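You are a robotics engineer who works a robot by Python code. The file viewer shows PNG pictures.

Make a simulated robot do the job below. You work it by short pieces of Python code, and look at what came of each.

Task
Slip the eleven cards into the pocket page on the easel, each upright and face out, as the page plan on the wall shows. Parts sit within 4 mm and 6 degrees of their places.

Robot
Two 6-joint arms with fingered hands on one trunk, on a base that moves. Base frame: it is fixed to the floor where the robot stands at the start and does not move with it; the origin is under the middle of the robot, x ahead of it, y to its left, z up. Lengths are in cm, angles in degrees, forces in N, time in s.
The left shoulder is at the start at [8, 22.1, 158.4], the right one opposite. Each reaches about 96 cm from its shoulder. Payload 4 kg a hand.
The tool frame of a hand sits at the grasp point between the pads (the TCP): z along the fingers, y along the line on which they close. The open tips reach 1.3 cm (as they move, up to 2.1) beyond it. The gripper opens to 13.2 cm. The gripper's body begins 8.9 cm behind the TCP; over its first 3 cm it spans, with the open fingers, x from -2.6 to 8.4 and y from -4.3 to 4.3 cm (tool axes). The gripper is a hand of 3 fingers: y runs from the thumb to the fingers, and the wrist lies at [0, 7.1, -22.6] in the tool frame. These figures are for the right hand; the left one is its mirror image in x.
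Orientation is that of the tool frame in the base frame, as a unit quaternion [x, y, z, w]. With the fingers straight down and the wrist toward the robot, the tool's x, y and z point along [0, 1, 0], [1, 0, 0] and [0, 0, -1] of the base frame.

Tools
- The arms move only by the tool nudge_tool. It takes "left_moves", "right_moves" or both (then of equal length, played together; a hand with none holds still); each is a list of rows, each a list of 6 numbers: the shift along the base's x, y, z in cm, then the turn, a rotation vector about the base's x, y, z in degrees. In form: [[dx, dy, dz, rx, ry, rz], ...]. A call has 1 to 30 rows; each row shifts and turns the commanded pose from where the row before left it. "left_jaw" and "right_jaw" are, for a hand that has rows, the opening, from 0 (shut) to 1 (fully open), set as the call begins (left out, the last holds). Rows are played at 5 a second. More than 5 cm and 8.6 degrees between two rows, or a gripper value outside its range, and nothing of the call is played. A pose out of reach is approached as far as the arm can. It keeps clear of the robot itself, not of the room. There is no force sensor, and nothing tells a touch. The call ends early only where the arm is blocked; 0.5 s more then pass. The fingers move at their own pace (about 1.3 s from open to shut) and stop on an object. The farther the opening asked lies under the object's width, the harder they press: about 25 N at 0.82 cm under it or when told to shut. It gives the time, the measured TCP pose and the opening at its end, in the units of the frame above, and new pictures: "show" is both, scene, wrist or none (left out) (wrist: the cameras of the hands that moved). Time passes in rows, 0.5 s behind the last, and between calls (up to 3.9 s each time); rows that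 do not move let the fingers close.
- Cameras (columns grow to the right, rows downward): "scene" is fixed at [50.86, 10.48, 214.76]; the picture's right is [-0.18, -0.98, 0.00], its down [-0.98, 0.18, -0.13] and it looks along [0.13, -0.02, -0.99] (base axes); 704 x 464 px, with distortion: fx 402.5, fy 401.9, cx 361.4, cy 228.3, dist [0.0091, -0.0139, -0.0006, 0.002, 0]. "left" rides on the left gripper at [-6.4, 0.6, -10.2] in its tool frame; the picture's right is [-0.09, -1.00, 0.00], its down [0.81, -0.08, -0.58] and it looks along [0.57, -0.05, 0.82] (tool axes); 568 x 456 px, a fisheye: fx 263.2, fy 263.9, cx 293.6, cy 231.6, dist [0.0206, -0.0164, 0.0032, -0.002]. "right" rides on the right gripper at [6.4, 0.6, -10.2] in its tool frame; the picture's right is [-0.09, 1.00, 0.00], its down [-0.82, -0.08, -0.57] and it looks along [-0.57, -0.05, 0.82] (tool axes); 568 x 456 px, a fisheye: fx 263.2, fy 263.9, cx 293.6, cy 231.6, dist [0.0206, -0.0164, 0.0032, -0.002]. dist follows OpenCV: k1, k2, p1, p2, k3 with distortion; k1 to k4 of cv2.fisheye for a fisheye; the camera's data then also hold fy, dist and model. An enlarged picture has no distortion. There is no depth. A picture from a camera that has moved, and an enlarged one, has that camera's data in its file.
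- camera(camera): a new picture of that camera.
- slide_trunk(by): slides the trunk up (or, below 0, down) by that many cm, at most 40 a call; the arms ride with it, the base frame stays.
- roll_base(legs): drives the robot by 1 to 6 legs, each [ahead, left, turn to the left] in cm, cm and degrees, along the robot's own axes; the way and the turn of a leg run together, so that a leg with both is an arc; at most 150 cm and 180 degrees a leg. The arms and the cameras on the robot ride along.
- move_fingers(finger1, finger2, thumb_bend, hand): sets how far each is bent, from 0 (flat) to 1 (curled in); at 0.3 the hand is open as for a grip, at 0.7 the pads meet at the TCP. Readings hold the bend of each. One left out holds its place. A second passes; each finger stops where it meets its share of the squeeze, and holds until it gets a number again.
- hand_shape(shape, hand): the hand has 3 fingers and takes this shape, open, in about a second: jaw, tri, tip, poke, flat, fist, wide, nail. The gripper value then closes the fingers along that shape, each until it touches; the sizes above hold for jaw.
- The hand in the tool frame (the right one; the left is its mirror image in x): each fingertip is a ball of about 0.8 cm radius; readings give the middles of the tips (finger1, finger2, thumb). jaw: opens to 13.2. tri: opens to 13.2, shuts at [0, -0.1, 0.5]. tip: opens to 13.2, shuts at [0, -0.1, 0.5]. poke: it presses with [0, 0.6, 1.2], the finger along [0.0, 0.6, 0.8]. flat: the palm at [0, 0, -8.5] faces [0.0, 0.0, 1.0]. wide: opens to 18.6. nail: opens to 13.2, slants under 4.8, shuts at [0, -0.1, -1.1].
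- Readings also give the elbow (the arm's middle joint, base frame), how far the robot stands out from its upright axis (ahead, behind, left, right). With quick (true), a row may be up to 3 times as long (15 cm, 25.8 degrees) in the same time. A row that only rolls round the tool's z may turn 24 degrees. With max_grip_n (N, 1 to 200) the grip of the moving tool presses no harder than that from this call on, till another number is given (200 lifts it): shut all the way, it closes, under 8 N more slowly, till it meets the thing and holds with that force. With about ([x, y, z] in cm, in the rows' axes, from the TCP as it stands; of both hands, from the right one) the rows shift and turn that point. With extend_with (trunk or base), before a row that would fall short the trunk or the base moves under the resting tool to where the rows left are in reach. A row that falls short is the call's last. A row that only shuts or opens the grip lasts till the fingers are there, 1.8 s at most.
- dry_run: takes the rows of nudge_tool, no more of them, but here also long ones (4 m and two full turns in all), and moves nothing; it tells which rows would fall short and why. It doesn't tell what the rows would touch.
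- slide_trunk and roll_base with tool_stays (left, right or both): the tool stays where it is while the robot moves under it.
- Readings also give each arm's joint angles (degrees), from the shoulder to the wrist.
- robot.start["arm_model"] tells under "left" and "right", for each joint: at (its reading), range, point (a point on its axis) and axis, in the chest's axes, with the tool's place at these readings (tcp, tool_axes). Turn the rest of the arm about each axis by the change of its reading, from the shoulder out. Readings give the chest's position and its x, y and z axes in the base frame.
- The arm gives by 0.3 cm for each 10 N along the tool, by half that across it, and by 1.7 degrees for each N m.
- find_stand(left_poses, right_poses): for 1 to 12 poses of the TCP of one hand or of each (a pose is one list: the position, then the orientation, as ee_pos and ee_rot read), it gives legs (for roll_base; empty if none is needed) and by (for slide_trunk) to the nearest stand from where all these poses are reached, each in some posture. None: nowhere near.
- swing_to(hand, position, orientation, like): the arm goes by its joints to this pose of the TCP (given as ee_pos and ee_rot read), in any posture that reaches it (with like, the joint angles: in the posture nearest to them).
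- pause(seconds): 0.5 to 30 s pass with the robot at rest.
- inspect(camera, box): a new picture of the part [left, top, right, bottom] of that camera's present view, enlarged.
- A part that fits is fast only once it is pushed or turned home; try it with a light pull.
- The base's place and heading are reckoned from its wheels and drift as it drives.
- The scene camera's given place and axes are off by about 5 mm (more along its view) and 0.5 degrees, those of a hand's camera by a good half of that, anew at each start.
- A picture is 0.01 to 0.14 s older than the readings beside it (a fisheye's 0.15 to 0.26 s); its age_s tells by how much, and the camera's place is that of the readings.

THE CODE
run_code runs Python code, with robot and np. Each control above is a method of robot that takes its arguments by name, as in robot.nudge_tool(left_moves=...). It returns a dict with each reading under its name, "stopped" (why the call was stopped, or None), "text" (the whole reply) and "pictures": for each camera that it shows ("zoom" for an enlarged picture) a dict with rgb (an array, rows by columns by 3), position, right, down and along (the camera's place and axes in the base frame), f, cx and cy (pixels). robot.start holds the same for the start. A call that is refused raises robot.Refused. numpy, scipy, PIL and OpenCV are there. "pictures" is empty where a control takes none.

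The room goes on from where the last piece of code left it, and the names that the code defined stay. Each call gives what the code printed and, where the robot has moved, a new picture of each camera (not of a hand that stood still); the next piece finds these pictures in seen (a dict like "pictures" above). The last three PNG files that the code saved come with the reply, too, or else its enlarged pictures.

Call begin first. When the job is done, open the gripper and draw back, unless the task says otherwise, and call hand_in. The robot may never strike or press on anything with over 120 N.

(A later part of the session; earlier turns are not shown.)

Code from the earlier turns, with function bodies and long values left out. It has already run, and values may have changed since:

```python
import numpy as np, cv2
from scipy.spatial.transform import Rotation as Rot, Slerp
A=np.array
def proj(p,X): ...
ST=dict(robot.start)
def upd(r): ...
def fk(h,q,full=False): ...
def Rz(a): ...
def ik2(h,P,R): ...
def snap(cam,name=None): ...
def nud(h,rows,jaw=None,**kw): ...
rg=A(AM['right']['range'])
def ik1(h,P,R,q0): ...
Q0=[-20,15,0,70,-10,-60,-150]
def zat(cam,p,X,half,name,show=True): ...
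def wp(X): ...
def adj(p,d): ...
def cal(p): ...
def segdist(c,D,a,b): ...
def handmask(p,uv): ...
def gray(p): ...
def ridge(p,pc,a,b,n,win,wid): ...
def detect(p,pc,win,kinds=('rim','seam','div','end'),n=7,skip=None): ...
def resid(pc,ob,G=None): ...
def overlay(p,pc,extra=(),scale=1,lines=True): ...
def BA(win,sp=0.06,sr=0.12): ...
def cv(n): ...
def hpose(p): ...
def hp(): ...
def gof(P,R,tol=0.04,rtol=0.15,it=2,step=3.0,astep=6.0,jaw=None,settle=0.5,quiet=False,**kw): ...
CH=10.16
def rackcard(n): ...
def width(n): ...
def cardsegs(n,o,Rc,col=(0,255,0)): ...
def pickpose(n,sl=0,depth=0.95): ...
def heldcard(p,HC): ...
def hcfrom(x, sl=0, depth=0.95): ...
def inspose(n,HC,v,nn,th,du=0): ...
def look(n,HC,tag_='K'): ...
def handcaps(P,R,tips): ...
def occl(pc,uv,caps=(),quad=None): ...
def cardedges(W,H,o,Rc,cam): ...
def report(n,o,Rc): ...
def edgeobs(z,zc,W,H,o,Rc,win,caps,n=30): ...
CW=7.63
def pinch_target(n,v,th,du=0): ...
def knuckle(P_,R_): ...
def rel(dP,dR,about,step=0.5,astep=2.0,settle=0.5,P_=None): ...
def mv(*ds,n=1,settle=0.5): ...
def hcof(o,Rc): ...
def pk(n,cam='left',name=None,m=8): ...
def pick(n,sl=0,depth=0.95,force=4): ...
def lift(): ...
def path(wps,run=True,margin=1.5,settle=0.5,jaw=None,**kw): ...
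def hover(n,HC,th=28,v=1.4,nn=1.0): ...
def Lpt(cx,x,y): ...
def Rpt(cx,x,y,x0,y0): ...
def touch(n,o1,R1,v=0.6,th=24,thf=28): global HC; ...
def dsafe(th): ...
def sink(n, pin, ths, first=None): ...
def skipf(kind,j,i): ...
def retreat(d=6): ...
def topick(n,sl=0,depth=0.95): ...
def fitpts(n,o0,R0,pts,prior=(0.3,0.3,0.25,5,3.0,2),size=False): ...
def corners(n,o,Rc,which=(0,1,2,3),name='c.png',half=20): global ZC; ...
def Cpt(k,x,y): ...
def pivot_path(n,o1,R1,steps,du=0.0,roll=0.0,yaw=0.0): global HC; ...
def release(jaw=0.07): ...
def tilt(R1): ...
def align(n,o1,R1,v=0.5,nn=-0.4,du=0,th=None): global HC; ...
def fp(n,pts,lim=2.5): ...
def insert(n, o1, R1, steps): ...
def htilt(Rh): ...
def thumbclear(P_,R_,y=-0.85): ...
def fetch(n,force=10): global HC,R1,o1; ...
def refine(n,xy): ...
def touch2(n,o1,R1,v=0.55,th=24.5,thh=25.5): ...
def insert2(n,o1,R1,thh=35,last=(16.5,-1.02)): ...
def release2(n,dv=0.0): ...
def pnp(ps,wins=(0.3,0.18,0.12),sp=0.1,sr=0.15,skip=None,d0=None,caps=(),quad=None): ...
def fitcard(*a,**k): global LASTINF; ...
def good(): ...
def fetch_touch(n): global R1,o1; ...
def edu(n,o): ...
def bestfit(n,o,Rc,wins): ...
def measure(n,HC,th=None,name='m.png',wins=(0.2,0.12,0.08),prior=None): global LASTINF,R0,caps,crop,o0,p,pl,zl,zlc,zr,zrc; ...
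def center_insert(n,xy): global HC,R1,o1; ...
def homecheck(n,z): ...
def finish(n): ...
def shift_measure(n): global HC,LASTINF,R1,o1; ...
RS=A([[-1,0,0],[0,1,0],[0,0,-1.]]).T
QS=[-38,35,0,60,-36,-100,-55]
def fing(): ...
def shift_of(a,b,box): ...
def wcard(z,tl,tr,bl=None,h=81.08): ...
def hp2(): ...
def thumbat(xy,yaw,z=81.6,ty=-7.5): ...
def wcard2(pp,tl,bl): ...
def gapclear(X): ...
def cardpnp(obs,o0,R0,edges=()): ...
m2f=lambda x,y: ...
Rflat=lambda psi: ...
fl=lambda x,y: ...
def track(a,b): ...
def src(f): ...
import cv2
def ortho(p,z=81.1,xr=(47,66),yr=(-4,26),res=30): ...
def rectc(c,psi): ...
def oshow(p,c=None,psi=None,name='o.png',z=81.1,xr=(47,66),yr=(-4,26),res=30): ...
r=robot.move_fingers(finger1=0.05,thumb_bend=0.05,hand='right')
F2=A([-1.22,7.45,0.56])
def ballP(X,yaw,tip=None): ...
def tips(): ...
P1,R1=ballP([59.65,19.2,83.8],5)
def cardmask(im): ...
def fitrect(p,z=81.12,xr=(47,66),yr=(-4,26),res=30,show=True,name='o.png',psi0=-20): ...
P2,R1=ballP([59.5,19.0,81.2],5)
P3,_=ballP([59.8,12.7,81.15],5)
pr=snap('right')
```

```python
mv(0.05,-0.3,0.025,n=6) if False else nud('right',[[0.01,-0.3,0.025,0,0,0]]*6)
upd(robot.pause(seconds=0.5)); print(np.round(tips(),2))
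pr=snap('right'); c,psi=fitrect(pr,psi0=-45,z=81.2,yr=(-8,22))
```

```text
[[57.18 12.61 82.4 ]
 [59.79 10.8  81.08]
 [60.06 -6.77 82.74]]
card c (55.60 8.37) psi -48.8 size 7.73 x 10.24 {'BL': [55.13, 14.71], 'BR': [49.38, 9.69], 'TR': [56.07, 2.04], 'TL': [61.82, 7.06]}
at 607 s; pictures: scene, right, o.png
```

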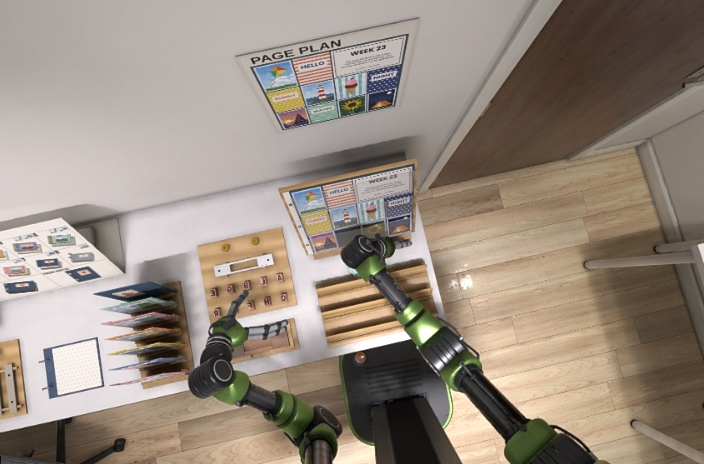

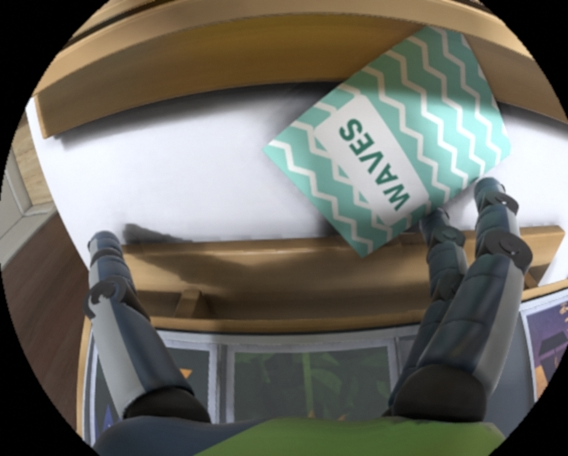

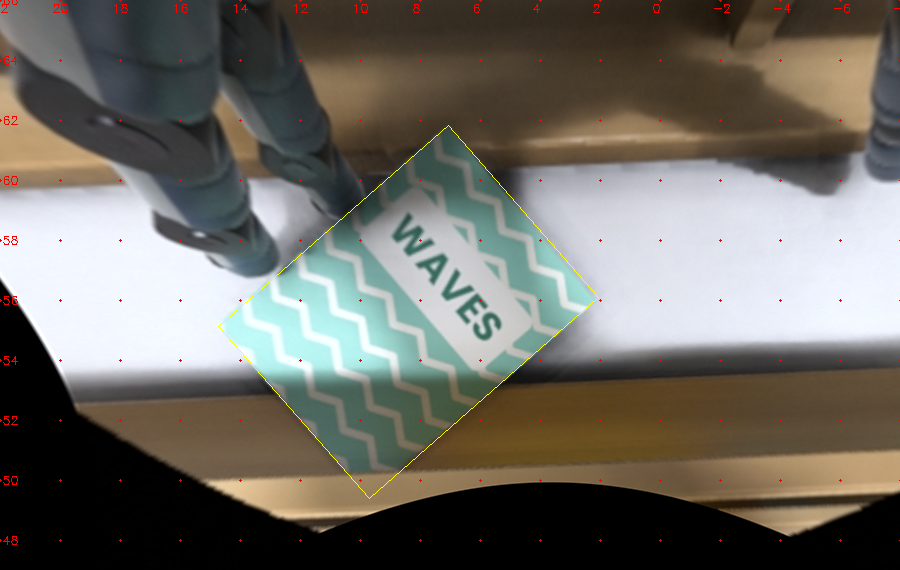

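```python
nud('right',[[0.0,0.35,0,0,0,0]]*2+[[-0.1,0.1,0.65,0,0,0]]*4)
r=robot.move_fingers(finger1=0.3,finger2=0.05,hand='right'); upd(r); upd(robot.pause(seconds=0.6)); print(ST['right_fingertips'],ST['right_bend'])
F1=A([1.22,7.45,0.56])
Pa,R1=ballP([54.0,15.7,83.8],5,F1); Pb,_=ballP([54.0,15.7,81.2],5,F1)
path([(Pa,R1,1.0)]); print(np.round(tips(),2))
pr=snap('right'); c,psi=fitrect(pr,psi0=-45,z=81.2,yr=(-8,22))
```

```text
[[1.22, 7.61, 0.47], [-1.19, 9.44, -0.48], [0.05, -10.06, -1.09]] [0.28, 0.1, 0.06]
[[54.12 15.62 83.81]
 [56.38 18.3  85.42]
 [56.86 -1.74 85.54]]
card c (55.68 8.35) psi -48.6 size 7.83 x 10.32 {'BL': [55.18, 14.68], 'BR': [49.46, 9.64], 'TR': [56.18, 2.02], 'TL': [61.9, 7.07]}
at 613 s; pictures: scene, right, o.png
```

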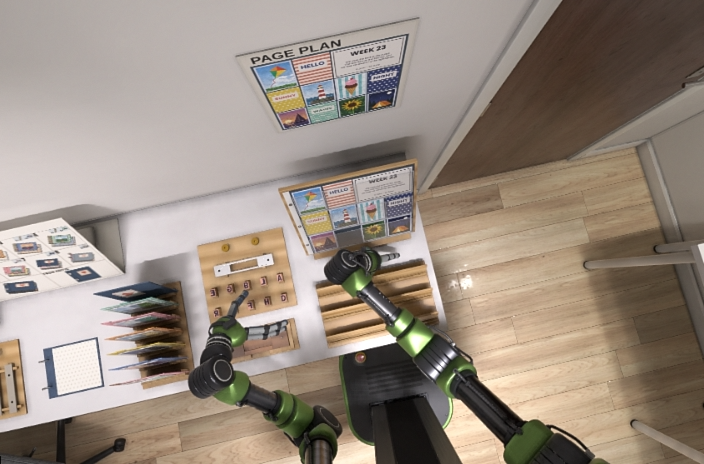

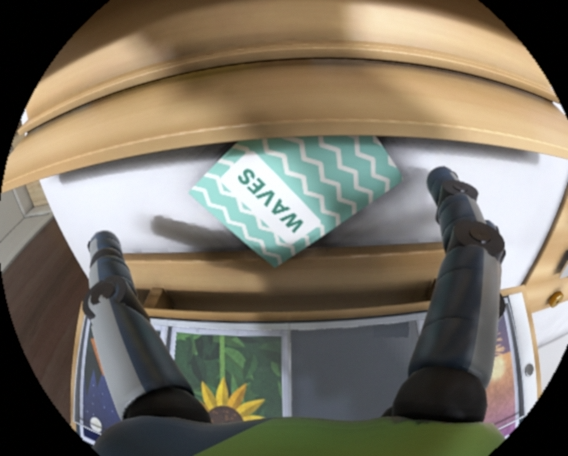

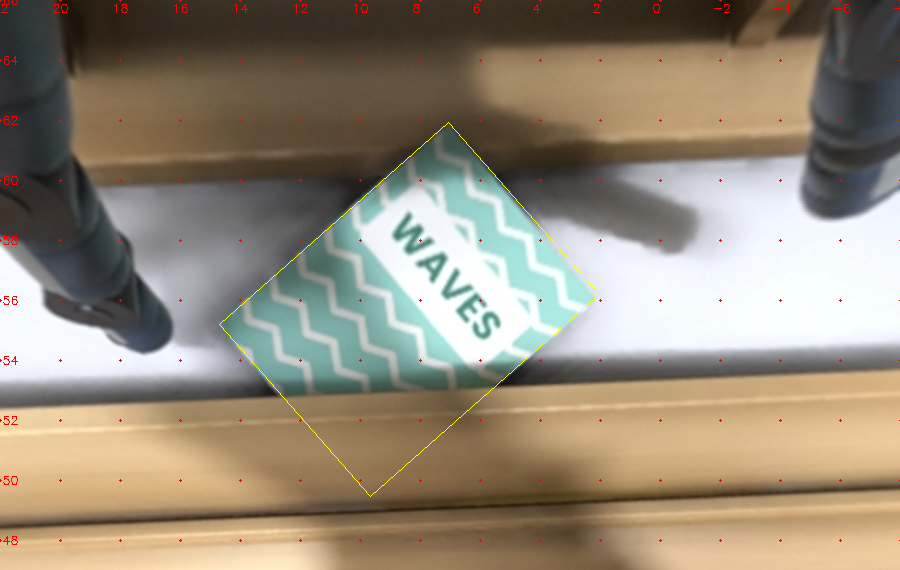

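```python
def tipavg(k=0):
    return tips()[k]
t=tips()[0]; d=A([53.95,15.6,81.15])-t
nud('right',[list(d/5)+[0,0,0]]*5); upd(robot.pause(seconds=0.5)); print(np.round(tips(),2))
nud('right',[[0,-0.25,0,0,0,0]]*3+[[0.165,-0.19,0,0,0,0]]*7); upd(robot.pause(seconds=0.5)); print(np.round(tips(),2))
pr=snap('right'); c,psi=fitrect(pr,psi0=-55,z=81.2,yr=(-8,22))
```

```text
[[53.84 15.74 81.11]
 [56.13 18.42 82.6 ]
 [56.58 -1.63 82.8 ]]
[[55.05 13.63 81.23]
 [57.35 16.31 82.72]
 [57.79 -3.74 82.91]]
card c (55.77 7.39) psi -57.9 size 7.73 x 11.08 {'BL': [56.31, 13.72], 'BR': [49.84, 9.67], 'TR': [55.23, 1.06], 'TL': [61.7, 5.11]}
at 618 s; pictures: scene, right, o.png
```

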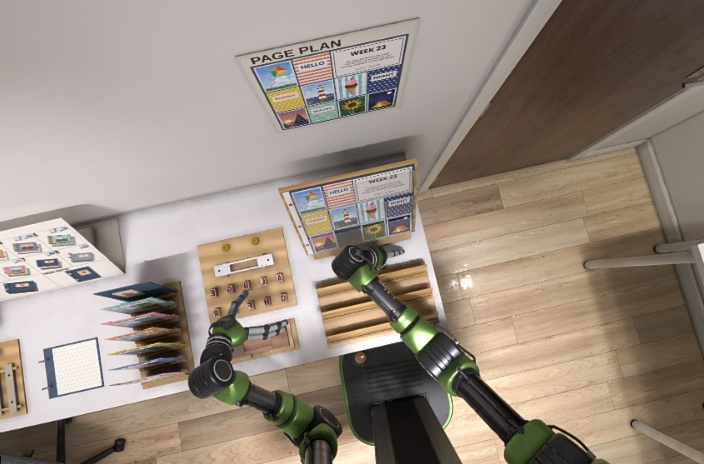

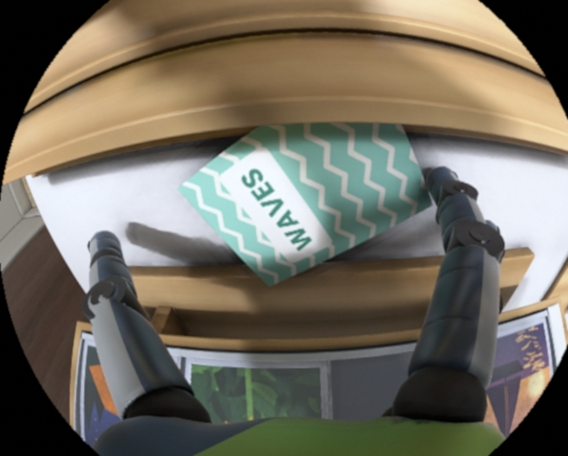

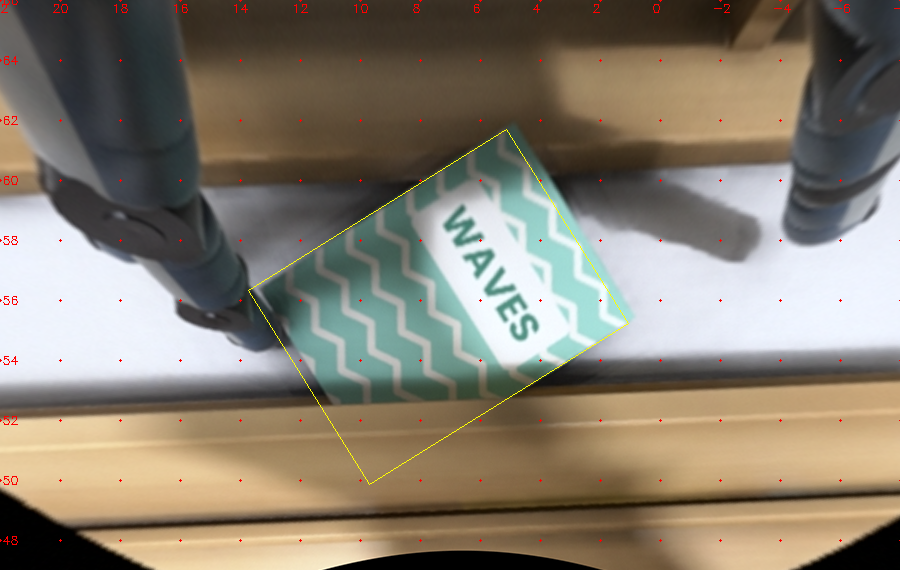

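```python
def fitrect(p,z=81.2,xr=(47,66),yr=(-8,22),res=30,show=True,name='o.png',psi0=-60,anchor='top'):
    im,tp=ortho(p,z,xr,yr,res)
    r,g,b=[im[...,k].astype(float) for k in range(3)]
    m=((g>r*1.12)&(g>b*1.0)&(g>62)).astype(np.uint8); m=cv2.morphologyEx(m,cv2.MORPH_OPEN,np.ones((3,3),np.uint8))
    mc=cv2.morphologyEx(m,cv2.MORPH_CLOSE,np.ones((17,17),np.uint8))
    n,lab,st,_=cv2.connectedComponentsWithStats(mc); k=1+np.argmax(st[1:,4])
    pts=np.argwhere((lab==k)&(m>0)); XY=np.c_[xr[1]-(pts[:,0]+0.5)/res, yr[1]-(pts[:,1]+0.5)/res].astype(np.float32)
    (cx,cy),(w,h),a=cv2.minAreaRect(XY)
    a0=a; a=(a-psi0+45)%90-45+psi0
    V=A([np.cos(np.radians(a)),np.sin(np.radians(a))]);U=A([V[1],-V[0]])
    v=XY@V;u=XY@U; w=v.max()-v.min(); h=u.max()-u.min()
    vc=v.max()-0.05-CH/2 if anchor=='top' else (v.max()+v.min())/2
    uc=(u.max()+u.min())/2 if h>7.4 else u.min()+0.05+CW/2
    c=U*uc+V*vc
    print('card c (%.2f %.2f) psi %.1f size %.2f x %.2f'%(c[0],c[1],a,h,w), {k:np.round(v,2).tolist() for k,v in rectc(c,a).items()})
    if show: oshow(p,c,a,name=name,z=z,xr=xr,yr=yr,res=res)
    return c,a
c,psi=fitrect(pr,show=False)
def cp(u,v,c_=None,psi_=None):
    c_=c if c_ is None else c_; a=np.radians(psi if psi_ is None else psi_)
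    V=A([np.cos(a),np.sin(a)]);U=A([V[1],-V[0]]); return c_+U*u+V*v
for u in (-3,-2.5,-2,-1.5,-1.2,-1): 
    X=cp(u,-CH/2-1.3); X2=cp(u,-CH/2-0.85); print(u,np.round(X,2),round(gapclear(X),2),np.round(X2,2),round(gapclear(X2),2))
```

```text
card c (55.97 7.05) psi -58.0 size 7.70 x 10.26 {'BL': [56.51, 13.38], 'BR': [50.04, 9.33], 'TR': [55.43, 0.72], 'TL': [61.9, 4.76]}
-3 [55.13 14.05] 1.27 [55.37 13.67] 1.49
-2.5 [54.71 13.78] 0.84 [54.94 13.4 ] 1.06
-2 [54.28 13.52] 0.4 [54.52 13.14] 0.62
-1.5 [53.86 13.25] -0.03 [54.1  12.87] 0.19
-1.2 [53.6  13.09] -0.3 [53.84 12.71] -0.07
-1 [53.43 12.99] -0.47 [53.67 12.61] -0.25
at 618 s; pictures: none, as the robot has not moved
```

```python
def ballgo(pts,k=0,step=0.25,t=None):
    t=tips()[k] if t is None else A(t)
    rows=[]
    for X in pts:
        X=A(X); X=np.r_[X,t[2]] if len(X)==2 else X
        d=X-t; n=max(1,int(np.ceil(np.linalg.norm(d)/step))); rows+=[list(d/n)+[0,0,0]]*n; t=X
    nud('right',rows); upd(robot.pause(seconds=0.5)); print(np.round(tips(),2))
t0=A([55.02,13.62,81.18])
ballgo([cp(-2.7,-CH/2-1.3),cp(-1.6,-CH/2-1.15),cp(-1.45,-CH/2-0.85),cp(-1.45,-CH/2-0.85+2.0)],t=t0)
pr=snap('right'); c,psi=fitrect(pr)
```

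```text
[[55.24 11.03 81.27]
 [57.53 13.71 82.76]
 [57.99 -6.34 82.95]]
card c (56.55 5.10) psi -66.2 size 7.73 x 10.82 {'BL': [57.99, 11.28], 'BR': [51.01, 8.2], 'TR': [55.11, -1.09], 'TL': [62.09, 1.99]}
at 623 s; pictures: scene, right, o.png
```

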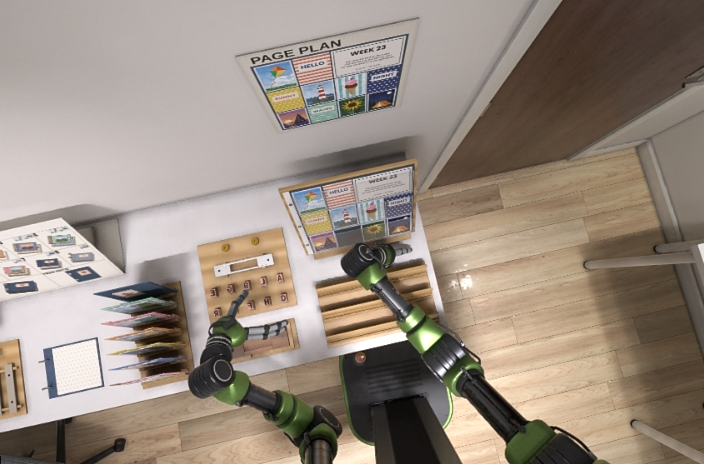

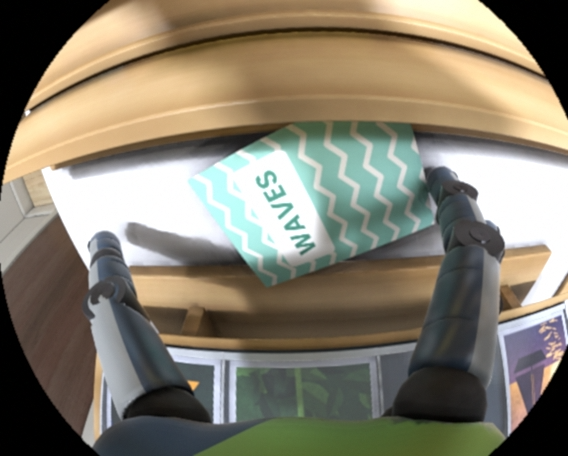

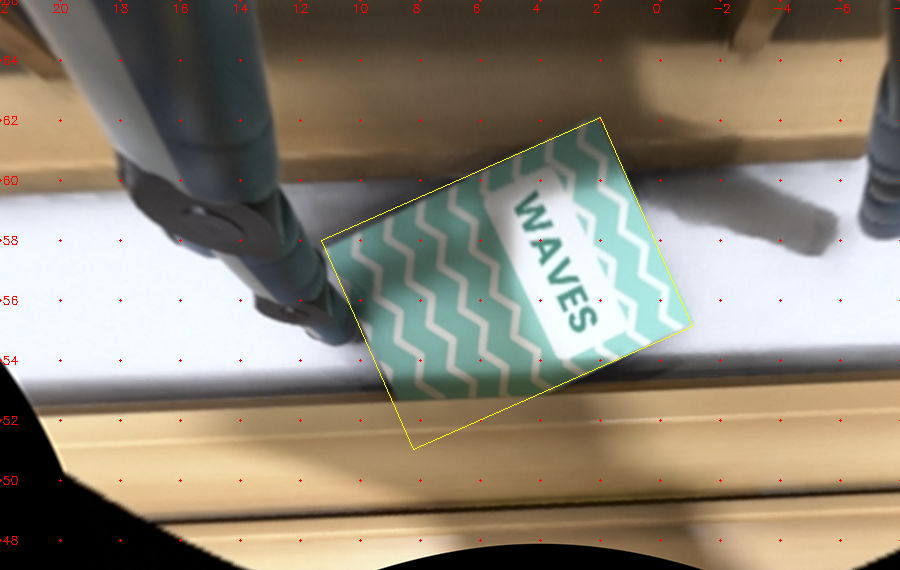

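```python
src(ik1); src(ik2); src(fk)
def Rpin(psi,roll=0,pitch=0):
    V=A([np.cos(np.radians(psi)),np.sin(np.radians(psi)),0]); z=-V; y=A([0,0,1.]); x=np.cross(y,z)
    return np.c_[x,y,z]@Rot.from_euler('zx',[roll,pitch],degrees=True).as_matrix()
rng=np.random.default_rng(0)
for ps_ in (-66,-75,-88):
  for dz in (0,10,20):   # trunk lower by dz == target higher by dz
    sols=[]
    for k in range(25):
        q0=rg[:,0]+(rg[:,1]-rg[:,0])*rng.random(7)
        out=ik1('right',A([58.5,-14.5,80.3+dz]),Rpin(ps_),q0)
        q=out[0]; e=out[1]
        if e<0.05 and not any(np.abs(q-s).max()<3 for s in sols): sols.append(q)
    print(ps_,dz,[np.round(s).tolist() for s in sols])
print(Q0,QS)
```

```text
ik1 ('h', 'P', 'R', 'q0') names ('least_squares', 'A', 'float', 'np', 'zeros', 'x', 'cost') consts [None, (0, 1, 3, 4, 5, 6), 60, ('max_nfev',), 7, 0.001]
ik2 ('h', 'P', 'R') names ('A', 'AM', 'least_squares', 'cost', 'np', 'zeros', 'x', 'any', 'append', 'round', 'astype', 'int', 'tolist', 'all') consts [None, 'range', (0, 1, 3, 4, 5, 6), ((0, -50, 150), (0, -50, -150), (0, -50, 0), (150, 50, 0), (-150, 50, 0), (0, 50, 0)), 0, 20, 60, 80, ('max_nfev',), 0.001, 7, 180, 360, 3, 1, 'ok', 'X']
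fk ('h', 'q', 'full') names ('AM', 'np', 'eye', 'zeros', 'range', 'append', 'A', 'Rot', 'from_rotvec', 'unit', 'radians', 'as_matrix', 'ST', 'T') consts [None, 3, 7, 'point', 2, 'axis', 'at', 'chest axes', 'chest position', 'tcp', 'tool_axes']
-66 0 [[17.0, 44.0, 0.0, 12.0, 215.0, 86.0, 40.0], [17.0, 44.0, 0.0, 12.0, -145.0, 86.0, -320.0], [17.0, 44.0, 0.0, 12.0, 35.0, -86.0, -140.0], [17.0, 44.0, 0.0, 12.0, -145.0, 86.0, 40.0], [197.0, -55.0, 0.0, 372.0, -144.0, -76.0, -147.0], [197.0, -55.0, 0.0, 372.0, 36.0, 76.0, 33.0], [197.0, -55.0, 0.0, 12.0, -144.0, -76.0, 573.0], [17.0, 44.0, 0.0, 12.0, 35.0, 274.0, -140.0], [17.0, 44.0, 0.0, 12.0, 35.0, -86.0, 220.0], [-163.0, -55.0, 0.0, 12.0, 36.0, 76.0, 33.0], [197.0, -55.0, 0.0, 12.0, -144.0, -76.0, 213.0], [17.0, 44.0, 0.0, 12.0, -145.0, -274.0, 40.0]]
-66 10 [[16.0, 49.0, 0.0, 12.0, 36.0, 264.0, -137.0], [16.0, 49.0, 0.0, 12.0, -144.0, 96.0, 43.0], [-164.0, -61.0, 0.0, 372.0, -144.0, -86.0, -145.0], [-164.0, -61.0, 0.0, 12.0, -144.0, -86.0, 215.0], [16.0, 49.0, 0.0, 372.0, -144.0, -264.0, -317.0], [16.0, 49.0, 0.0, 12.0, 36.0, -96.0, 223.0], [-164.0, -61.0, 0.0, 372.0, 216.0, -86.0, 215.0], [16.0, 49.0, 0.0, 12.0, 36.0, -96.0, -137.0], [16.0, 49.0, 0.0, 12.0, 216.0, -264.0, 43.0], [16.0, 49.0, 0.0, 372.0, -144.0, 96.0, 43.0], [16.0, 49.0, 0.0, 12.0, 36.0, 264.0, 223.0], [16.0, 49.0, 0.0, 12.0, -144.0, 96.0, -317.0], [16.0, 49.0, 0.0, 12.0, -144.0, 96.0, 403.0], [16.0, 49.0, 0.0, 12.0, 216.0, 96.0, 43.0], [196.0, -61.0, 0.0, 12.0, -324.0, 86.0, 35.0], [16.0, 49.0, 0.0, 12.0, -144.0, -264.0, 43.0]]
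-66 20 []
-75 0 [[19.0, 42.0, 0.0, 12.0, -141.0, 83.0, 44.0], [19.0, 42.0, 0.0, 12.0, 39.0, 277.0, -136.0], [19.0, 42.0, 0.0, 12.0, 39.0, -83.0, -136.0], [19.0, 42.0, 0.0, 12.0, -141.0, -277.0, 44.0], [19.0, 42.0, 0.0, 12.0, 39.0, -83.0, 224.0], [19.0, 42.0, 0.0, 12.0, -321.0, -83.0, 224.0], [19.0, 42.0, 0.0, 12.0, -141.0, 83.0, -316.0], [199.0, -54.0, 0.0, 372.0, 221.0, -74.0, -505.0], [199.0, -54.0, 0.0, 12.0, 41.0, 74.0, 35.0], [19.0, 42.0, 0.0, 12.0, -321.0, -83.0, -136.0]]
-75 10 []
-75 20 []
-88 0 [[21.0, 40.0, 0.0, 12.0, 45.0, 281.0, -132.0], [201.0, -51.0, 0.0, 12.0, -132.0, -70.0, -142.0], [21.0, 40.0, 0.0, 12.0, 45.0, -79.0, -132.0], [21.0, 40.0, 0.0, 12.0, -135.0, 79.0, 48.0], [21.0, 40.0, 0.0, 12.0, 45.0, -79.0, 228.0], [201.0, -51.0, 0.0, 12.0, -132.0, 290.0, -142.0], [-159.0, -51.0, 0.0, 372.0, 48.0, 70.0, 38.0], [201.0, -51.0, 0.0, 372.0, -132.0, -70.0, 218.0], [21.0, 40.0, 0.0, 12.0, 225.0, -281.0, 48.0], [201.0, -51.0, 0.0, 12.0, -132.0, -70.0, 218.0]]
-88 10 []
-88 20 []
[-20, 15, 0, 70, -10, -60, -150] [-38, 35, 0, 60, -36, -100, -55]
at 623 s; pictures: none, as the robot has not moved
```

```python
def iksols(P,R,n=25,h='right'):
    sols=[]
    for k in range(n):
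        q0=rg[:,0]+(rg[:,1]-rg[:,0])*rng.random(7)
        q,ok=ik1(h,A(P),R,q0)
        q=(q+180)%360-180
        if ok and np.all(q>=rg[:,0]-1e-6) and np.all(q<=rg[:,1]+1e-6) and not any(np.abs(q-s).max()<3 for s in sols): sols.append(q)
    return sols
for ps_ in (-66,-75,-88):
  for dz in (5,10,20,30):
    print(ps_,dz,[np.round(s).tolist() for s in iksols([58.5,-14.5,80.3+dz],Rpin(ps_))])
```

```text
-66 5 []
-66 10 []
-66 20 []
-66 30 []
-75 5 []
-75 10 [[18.0, 39.0, 0.0, 30.0, -140.0, 100.0, 52.0], [18.0, 39.0, 0.0, 30.0, 40.0, -100.0, -128.0]]
-75 20 []
-75 30 []
-88 5 [[21.0, 32.0, 0.0, 33.0, 45.0, -90.0, -123.0], [21.0, 32.0, 0.0, 33.0, -135.0, 90.0, 57.0]]
-88 10 [[21.0, 26.0, 0.0, 53.0, -134.0, 100.0, 67.0], [21.0, 26.0, 0.0, 53.0, 46.0, -100.0, -113.0]]
-88 20 [[21.0, 24.0, 0.0, 74.0, -130.0, 112.0, 81.0], [21.0, 24.0, 0.0, 74.0, 50.0, -112.0, -99.0]]
-88 30 []
at 623 s; pictures: none, as the robot has not moved
```

```python
t0=A([55.21,11.05,81.22])
X1=cp(-2.3,-CH/2-0.87); hd=np.radians(-75); X2=X1+2.0*A([np.cos(hd),np.sin(hd)])
ballgo([cp(-1.0,-CH/2-1.3),np.r_[cp(-2.3,-CH/2-1.3),81.12],X1,X2],t=t0)
pr=snap('right'); c,psi=fitrect(pr,psi0=-75,yr=(-14,16))
```

```text
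[[56.76  9.62 81.13]
 [59.06 12.3  82.61]
 [59.48 -7.75 82.82]]
card c (56.59 3.30) psi -71.5 size 7.73 x 10.22 {'BL': [58.6, 9.33], 'BR': [51.36, 6.91], 'TR': [54.58, -2.73], 'TL': [61.82, -0.31]}
at 627 s; pictures: scene, right, o.png
```

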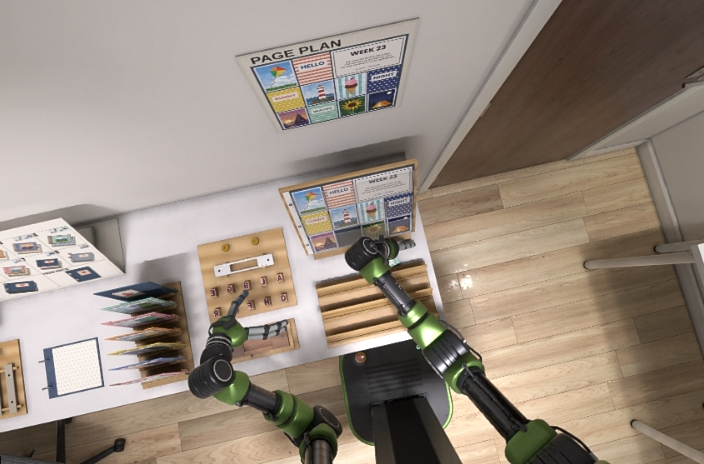

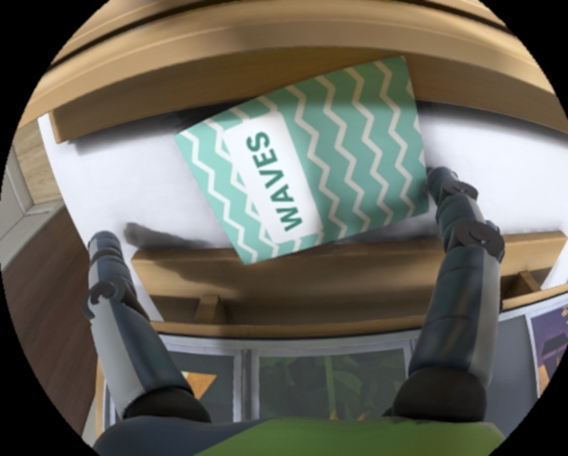

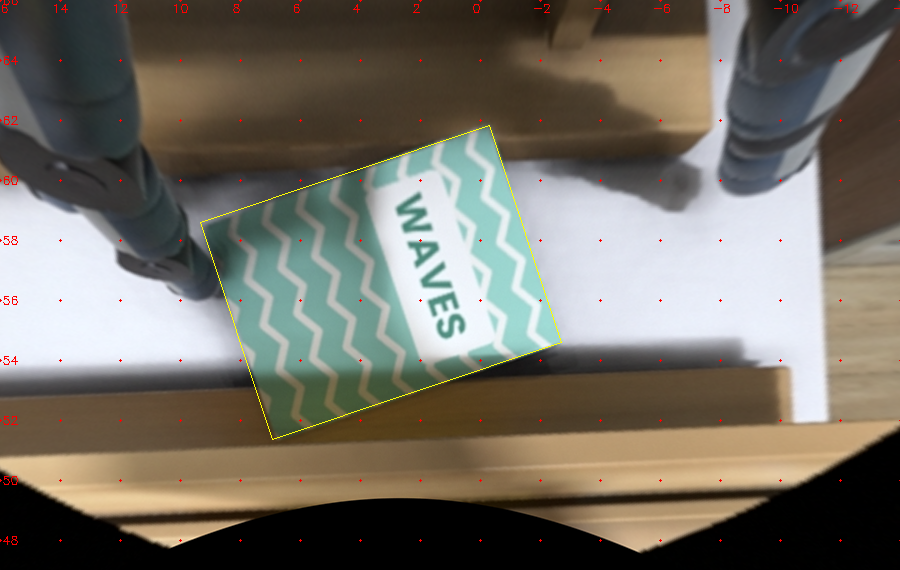

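```python
t0=A([56.76,9.62,81.13]); hd=np.radians(-74)
ballgo([t0[:2]+2.5*A([np.cos(hd),np.sin(hd)])],t=t0,step=0.2)
pr=snap('right'); c,psi=fitrect(pr,psi0=-80,yr=(-14,16))
```

```text
[[ 57.46   7.22  81.16]
 [ 59.77   9.89  82.64]
 [ 60.22 -10.15  82.84]]
card c (55.80 1.76) psi -75.1 size 6.76 x 10.21 {'BL': [58.17, 7.65], 'BR': [50.8, 5.69], 'TR': [53.42, -4.13], 'TL': [60.79, -2.16]}
at 631 s; pictures: scene, right, o.png
```

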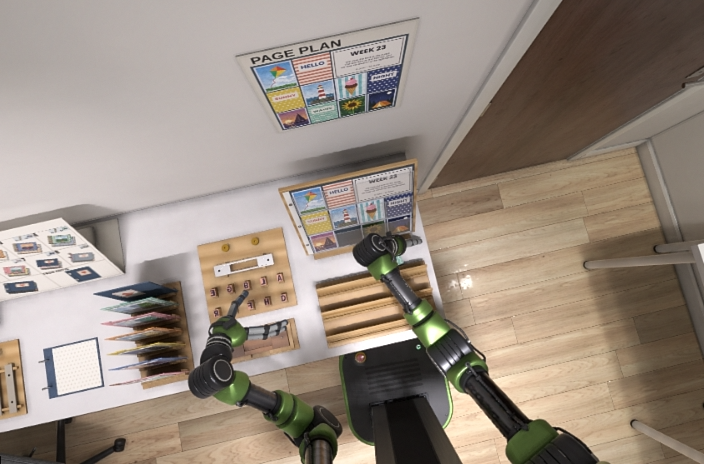

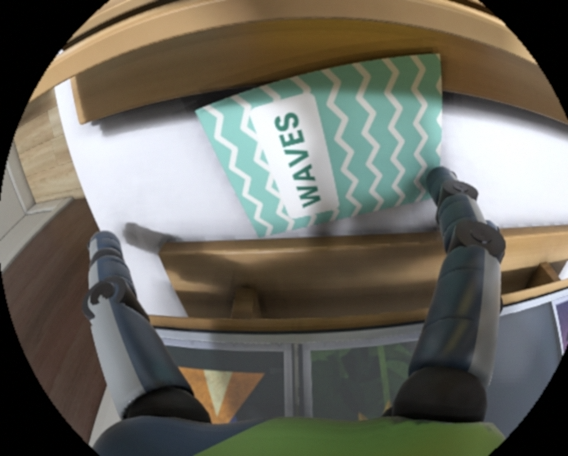

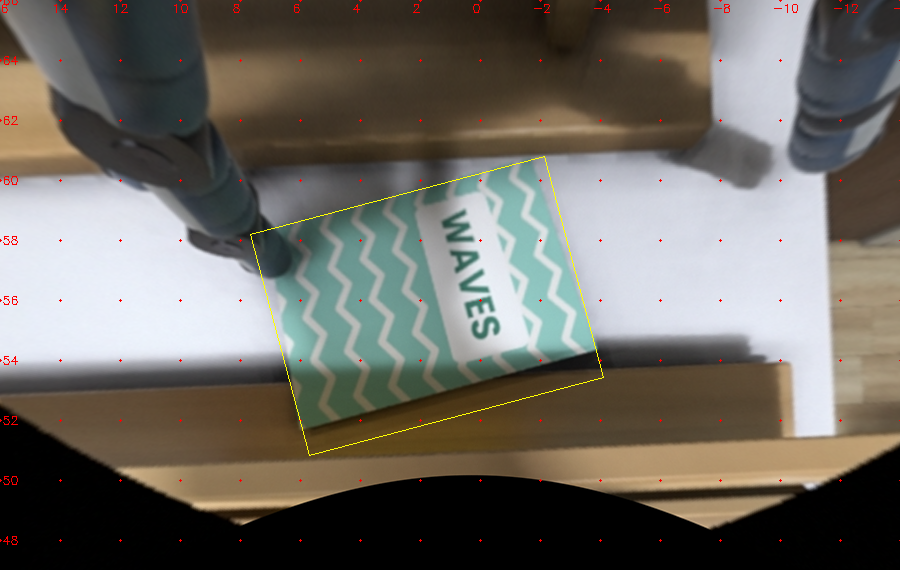

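```python
xrk=lambda y:53.55-0.042*y
def ortho(p,z=81.1,xr=(47,66),yr=(-4,26),res=30):
    xs=xr[1]-(np.arange(int((xr[1]-xr[0])*res))+0.5)/res
    ys=yr[1]-(np.arange(int((yr[1]-yr[0])*res))+0.5)/res
    Xg,Yg=np.meshgrid(xs,ys,indexing='ij')
    Z=z(Xg,Yg) if callable(z) else np.full(Xg.shape,z)
    P=np.c_[Xg.ravel(),Yg.ravel(),Z.ravel()]
    uv=np.array(proj(cal(p),P)).reshape(Xg.shape+(2,)).astype(np.float32)
    im=cv2.remap(p['rgb'],uv[...,0],uv[...,1],cv2.INTER_CUBIC)
    tp=lambda x,y:(int(round((yr[1]-y)*res-0.5)),int(round((xr[1]-x)*res-0.5)))
    return im,tp
def fittilt(p,yr=(-14,16),psi0=-80,s=0.13,show=True):
    global SL
    for it in range(2):
        zf=lambda x,y:81.08-s*(x-xrk(y))
        c_,a=fitrect(p,z=zf,yr=yr,psi0=psi0,show=show and it==1)
        q=rectc(c_,a); s=1.0/max(q[k][0]-xrk(q[k][1]) for k in q)
    SL=s; print('slope',round(s,3))
    return c_,a
c,psi=fittilt(pr)
zat('right',cal(pr),A([57.4,7.0,80.8]),45,'z1')
pl=snap('left'); zat('left',cal(pl),A([56.5,3.0,80.8]),40,'z2');
```

```text
card c (56.63 1.90) psi -75.1 size 7.47 x 10.31 {'BL': [59.01, 7.79], 'BR': [51.63, 5.82], 'TR': [54.25, -3.99], 'TL': [61.63, -2.02]}
card c (56.61 1.90) psi -75.1 size 7.43 x 10.33 {'BL': [58.99, 7.79], 'BR': [51.62, 5.82], 'TR': [54.24, -4.0], 'TL': [61.61, -2.03]}
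slope 0.125
at 631 s; pictures: o.png, z1.png, z2.png
```

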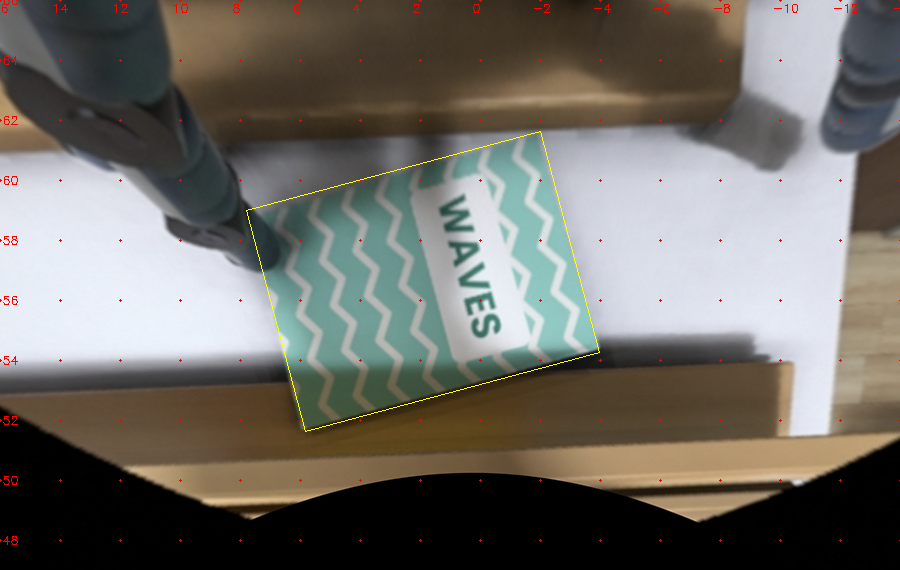

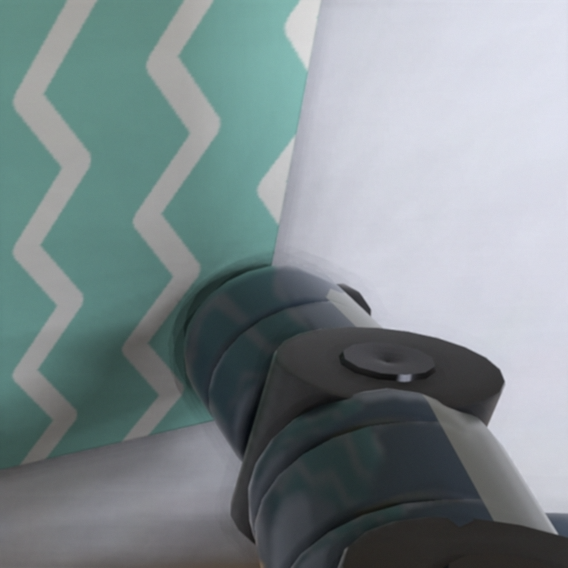

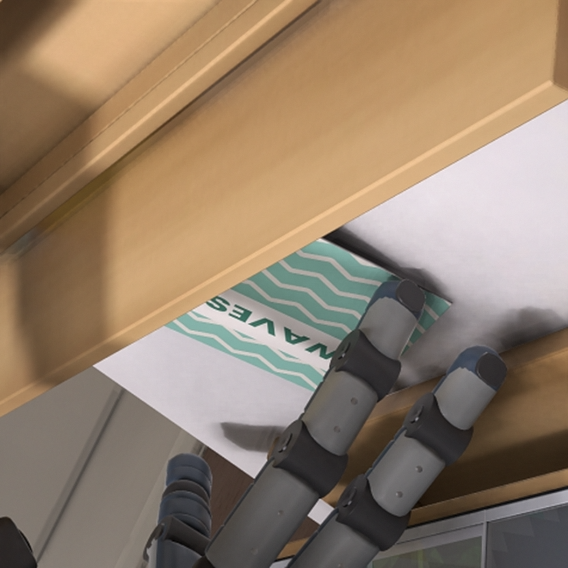

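```python
t0=A([57.46,7.22,81.15])
ballgo([[57.46,7.3,81.5],[57.2,8.9,81.5],[57.2,8.9,80.95]],t=t0,step=0.3)
pr=snap('right'); c,psi=fittilt(pr)
zat('right',cal(pr),A([57.2,8.5,80.5]),45,'z1')
pl=snap('left'); zat('left',cal(pl),A([57.2,8.5,80.5]),22,'z2');
```

```text
[[57.21  8.84 81.02]
 [59.43 11.58 82.39]
 [59.86 -8.47 82.64]]
card c (56.49 1.88) psi -75.4 size 7.65 x 10.37 {'BL': [58.91, 7.75], 'BR': [51.52, 5.83], 'TR': [54.08, -4.0], 'TL': [61.46, -2.08]}
card c (56.49 1.87) psi -75.4 size 7.63 x 10.36 {'BL': [58.9, 7.75], 'BR': [51.52, 5.83], 'TR': [54.07, -4.0], 'TL': [61.46, -2.08]}
slope 0.128
at 634 s; pictures: scene, right, o.png, z1.png, z2.png
```

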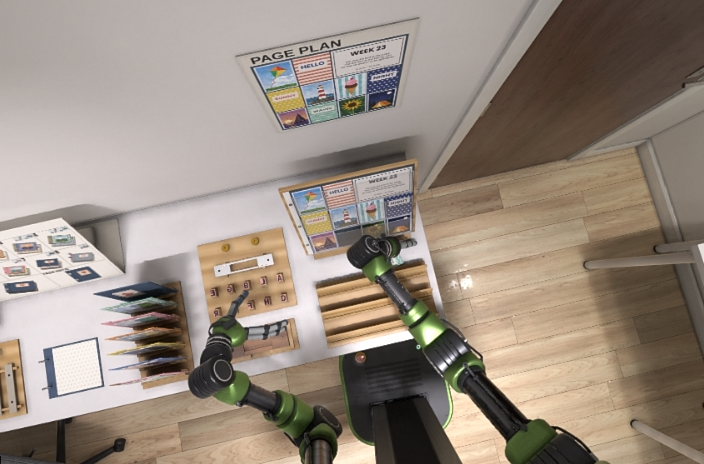

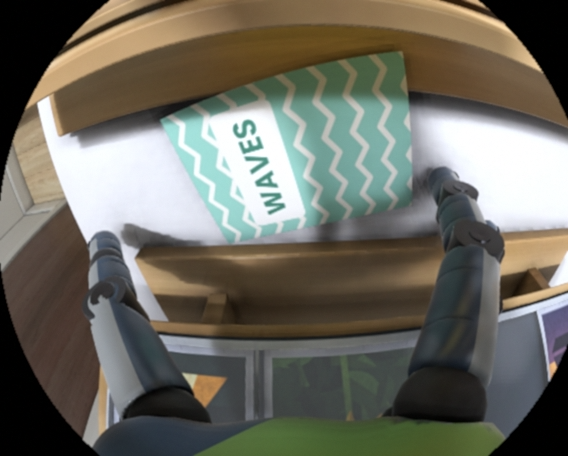

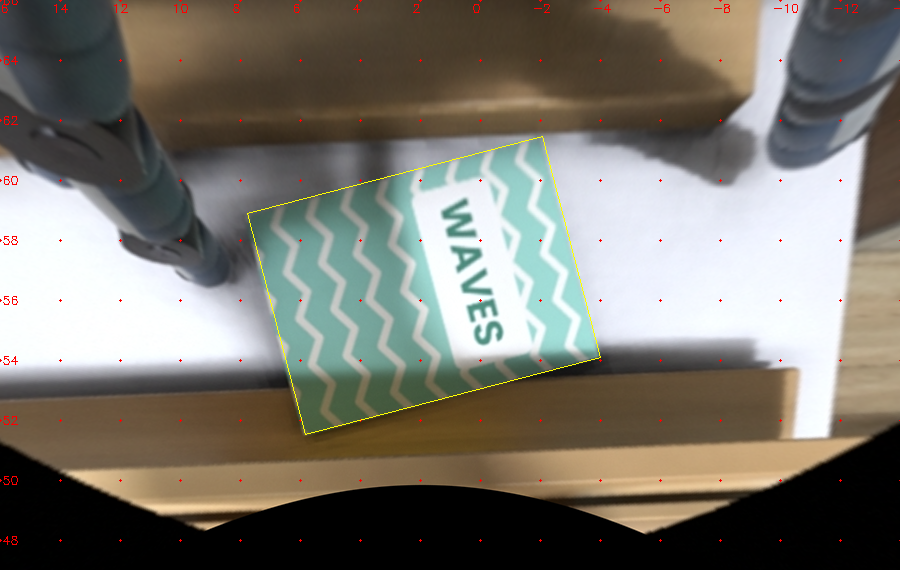

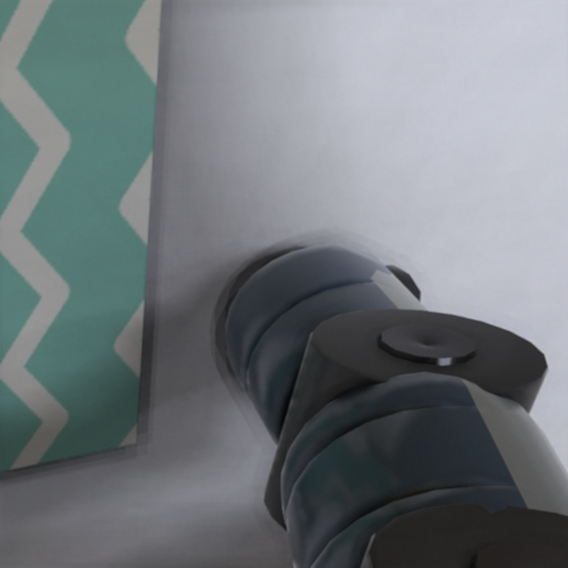

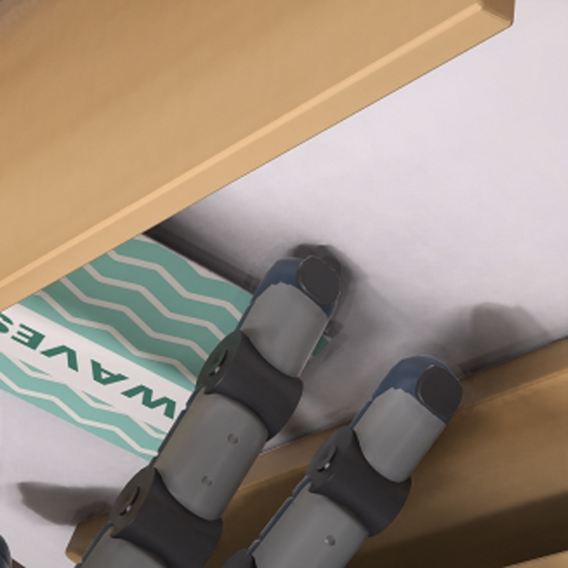

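```python
t0=A([57.21,8.84,81.0]); hd=np.radians(-79)
ballgo([[57.25,8.5,81.04],np.r_[A([57.25,8.5])+3.0*A([np.cos(hd),np.sin(hd)]),81.04]],t=t0,step=0.2)
print(ST['right_fingertips'])
pr=snap('right'); c,psi=fittilt(pr)
zat('right',cal(pr),tips()[0],45,'z1');
```

```text
[[ 57.93   5.87  81.03]
 [ 60.14   8.43  82.4 ]
 [ 60.56 -11.61  82.6 ]]
[[1.17, 7.59, 0.45], [-1.25, 9.95, -0.92], [0.05, -10.06, -1.09]]
card c (56.75 0.17) psi -77.5 size 7.46 x 10.29 {'BL': [59.38, 5.96], 'BR': [51.93, 4.3], 'TR': [54.13, -5.61], 'TL': [61.58, -3.96]}
card c (56.76 0.17) psi -77.6 size 7.44 x 10.30 {'BL': [59.39, 5.95], 'BR': [51.94, 4.31], 'TR': [54.12, -5.62], 'TL': [61.57, -3.98]}
slope 0.127
at 638 s; pictures: scene, right, o.png, z1.png
```

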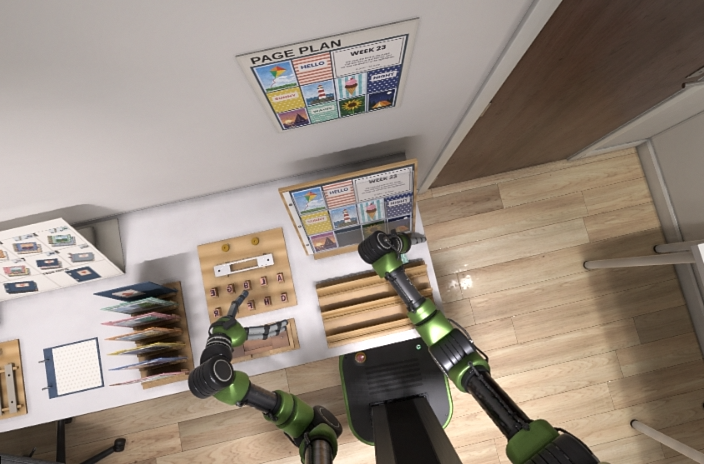

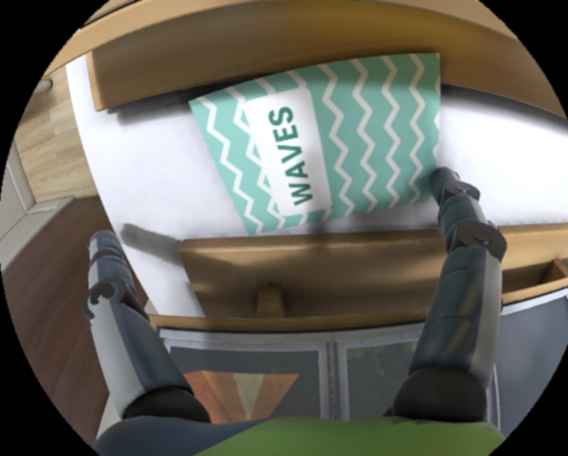

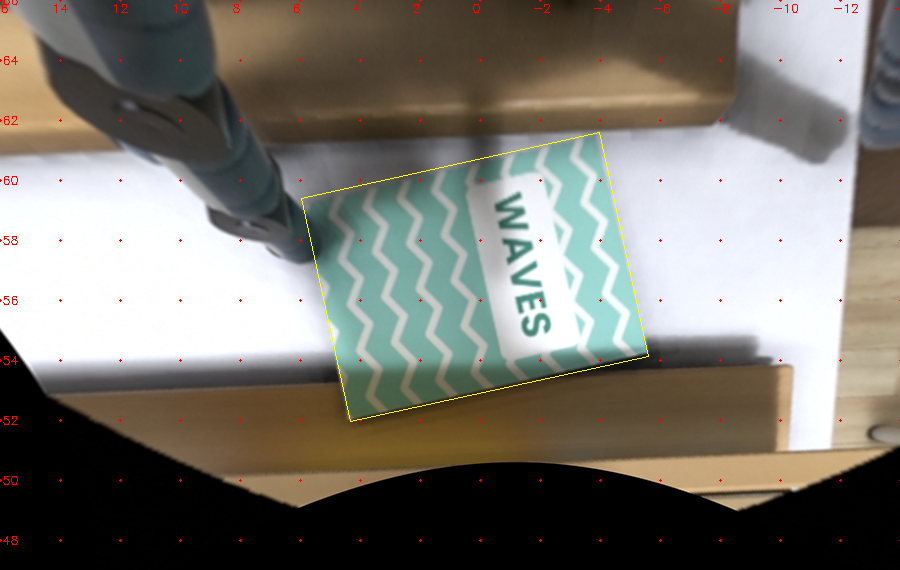

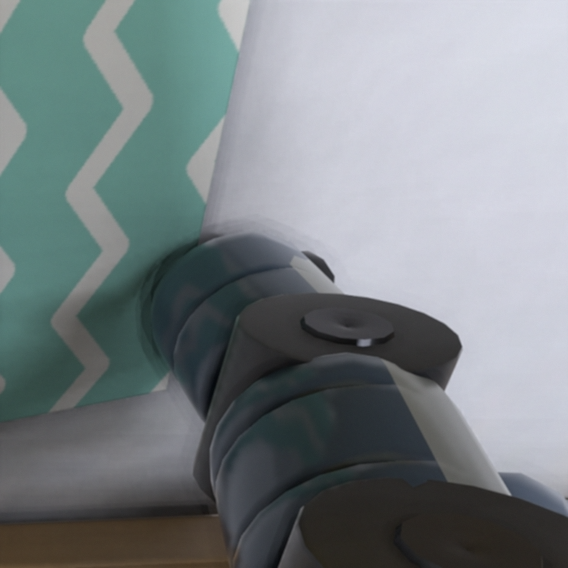

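```python
t0=A([57.9,5.85,81.04])
ballgo([[57.85,6.6,81.04],[58.45,6.7,81.04],[58.6,2.0,81.04]],t=t0,step=0.22)
print(ST['right_fingertips'])
pr=snap('right'); c,psi=fittilt(pr,yr=(-18,12))
```

```text
[[ 58.76   1.94  81.01]
 [ 60.99   4.69  82.46]
 [ 61.43 -15.36  82.62]]
[[1.21, 7.41, 0.52], [-1.25, 9.95, -0.92], [0.05, -10.06, -1.09]]
card c (56.89 -0.75) psi -77.1 size 7.52 x 10.20 {'BL': [59.47, 5.06], 'BR': [52.03, 3.35], 'TR': [54.31, -6.55], 'TL': [61.74, -4.85]}
card c (56.88 -0.76) psi -77.1 size 7.49 x 10.20 {'BL': [59.46, 5.05], 'BR': [52.02, 3.35], 'TR': [54.29, -6.56], 'TL': [61.73, -4.86]}
slope 0.125
at 645 s; pictures: scene, right, o.png
```

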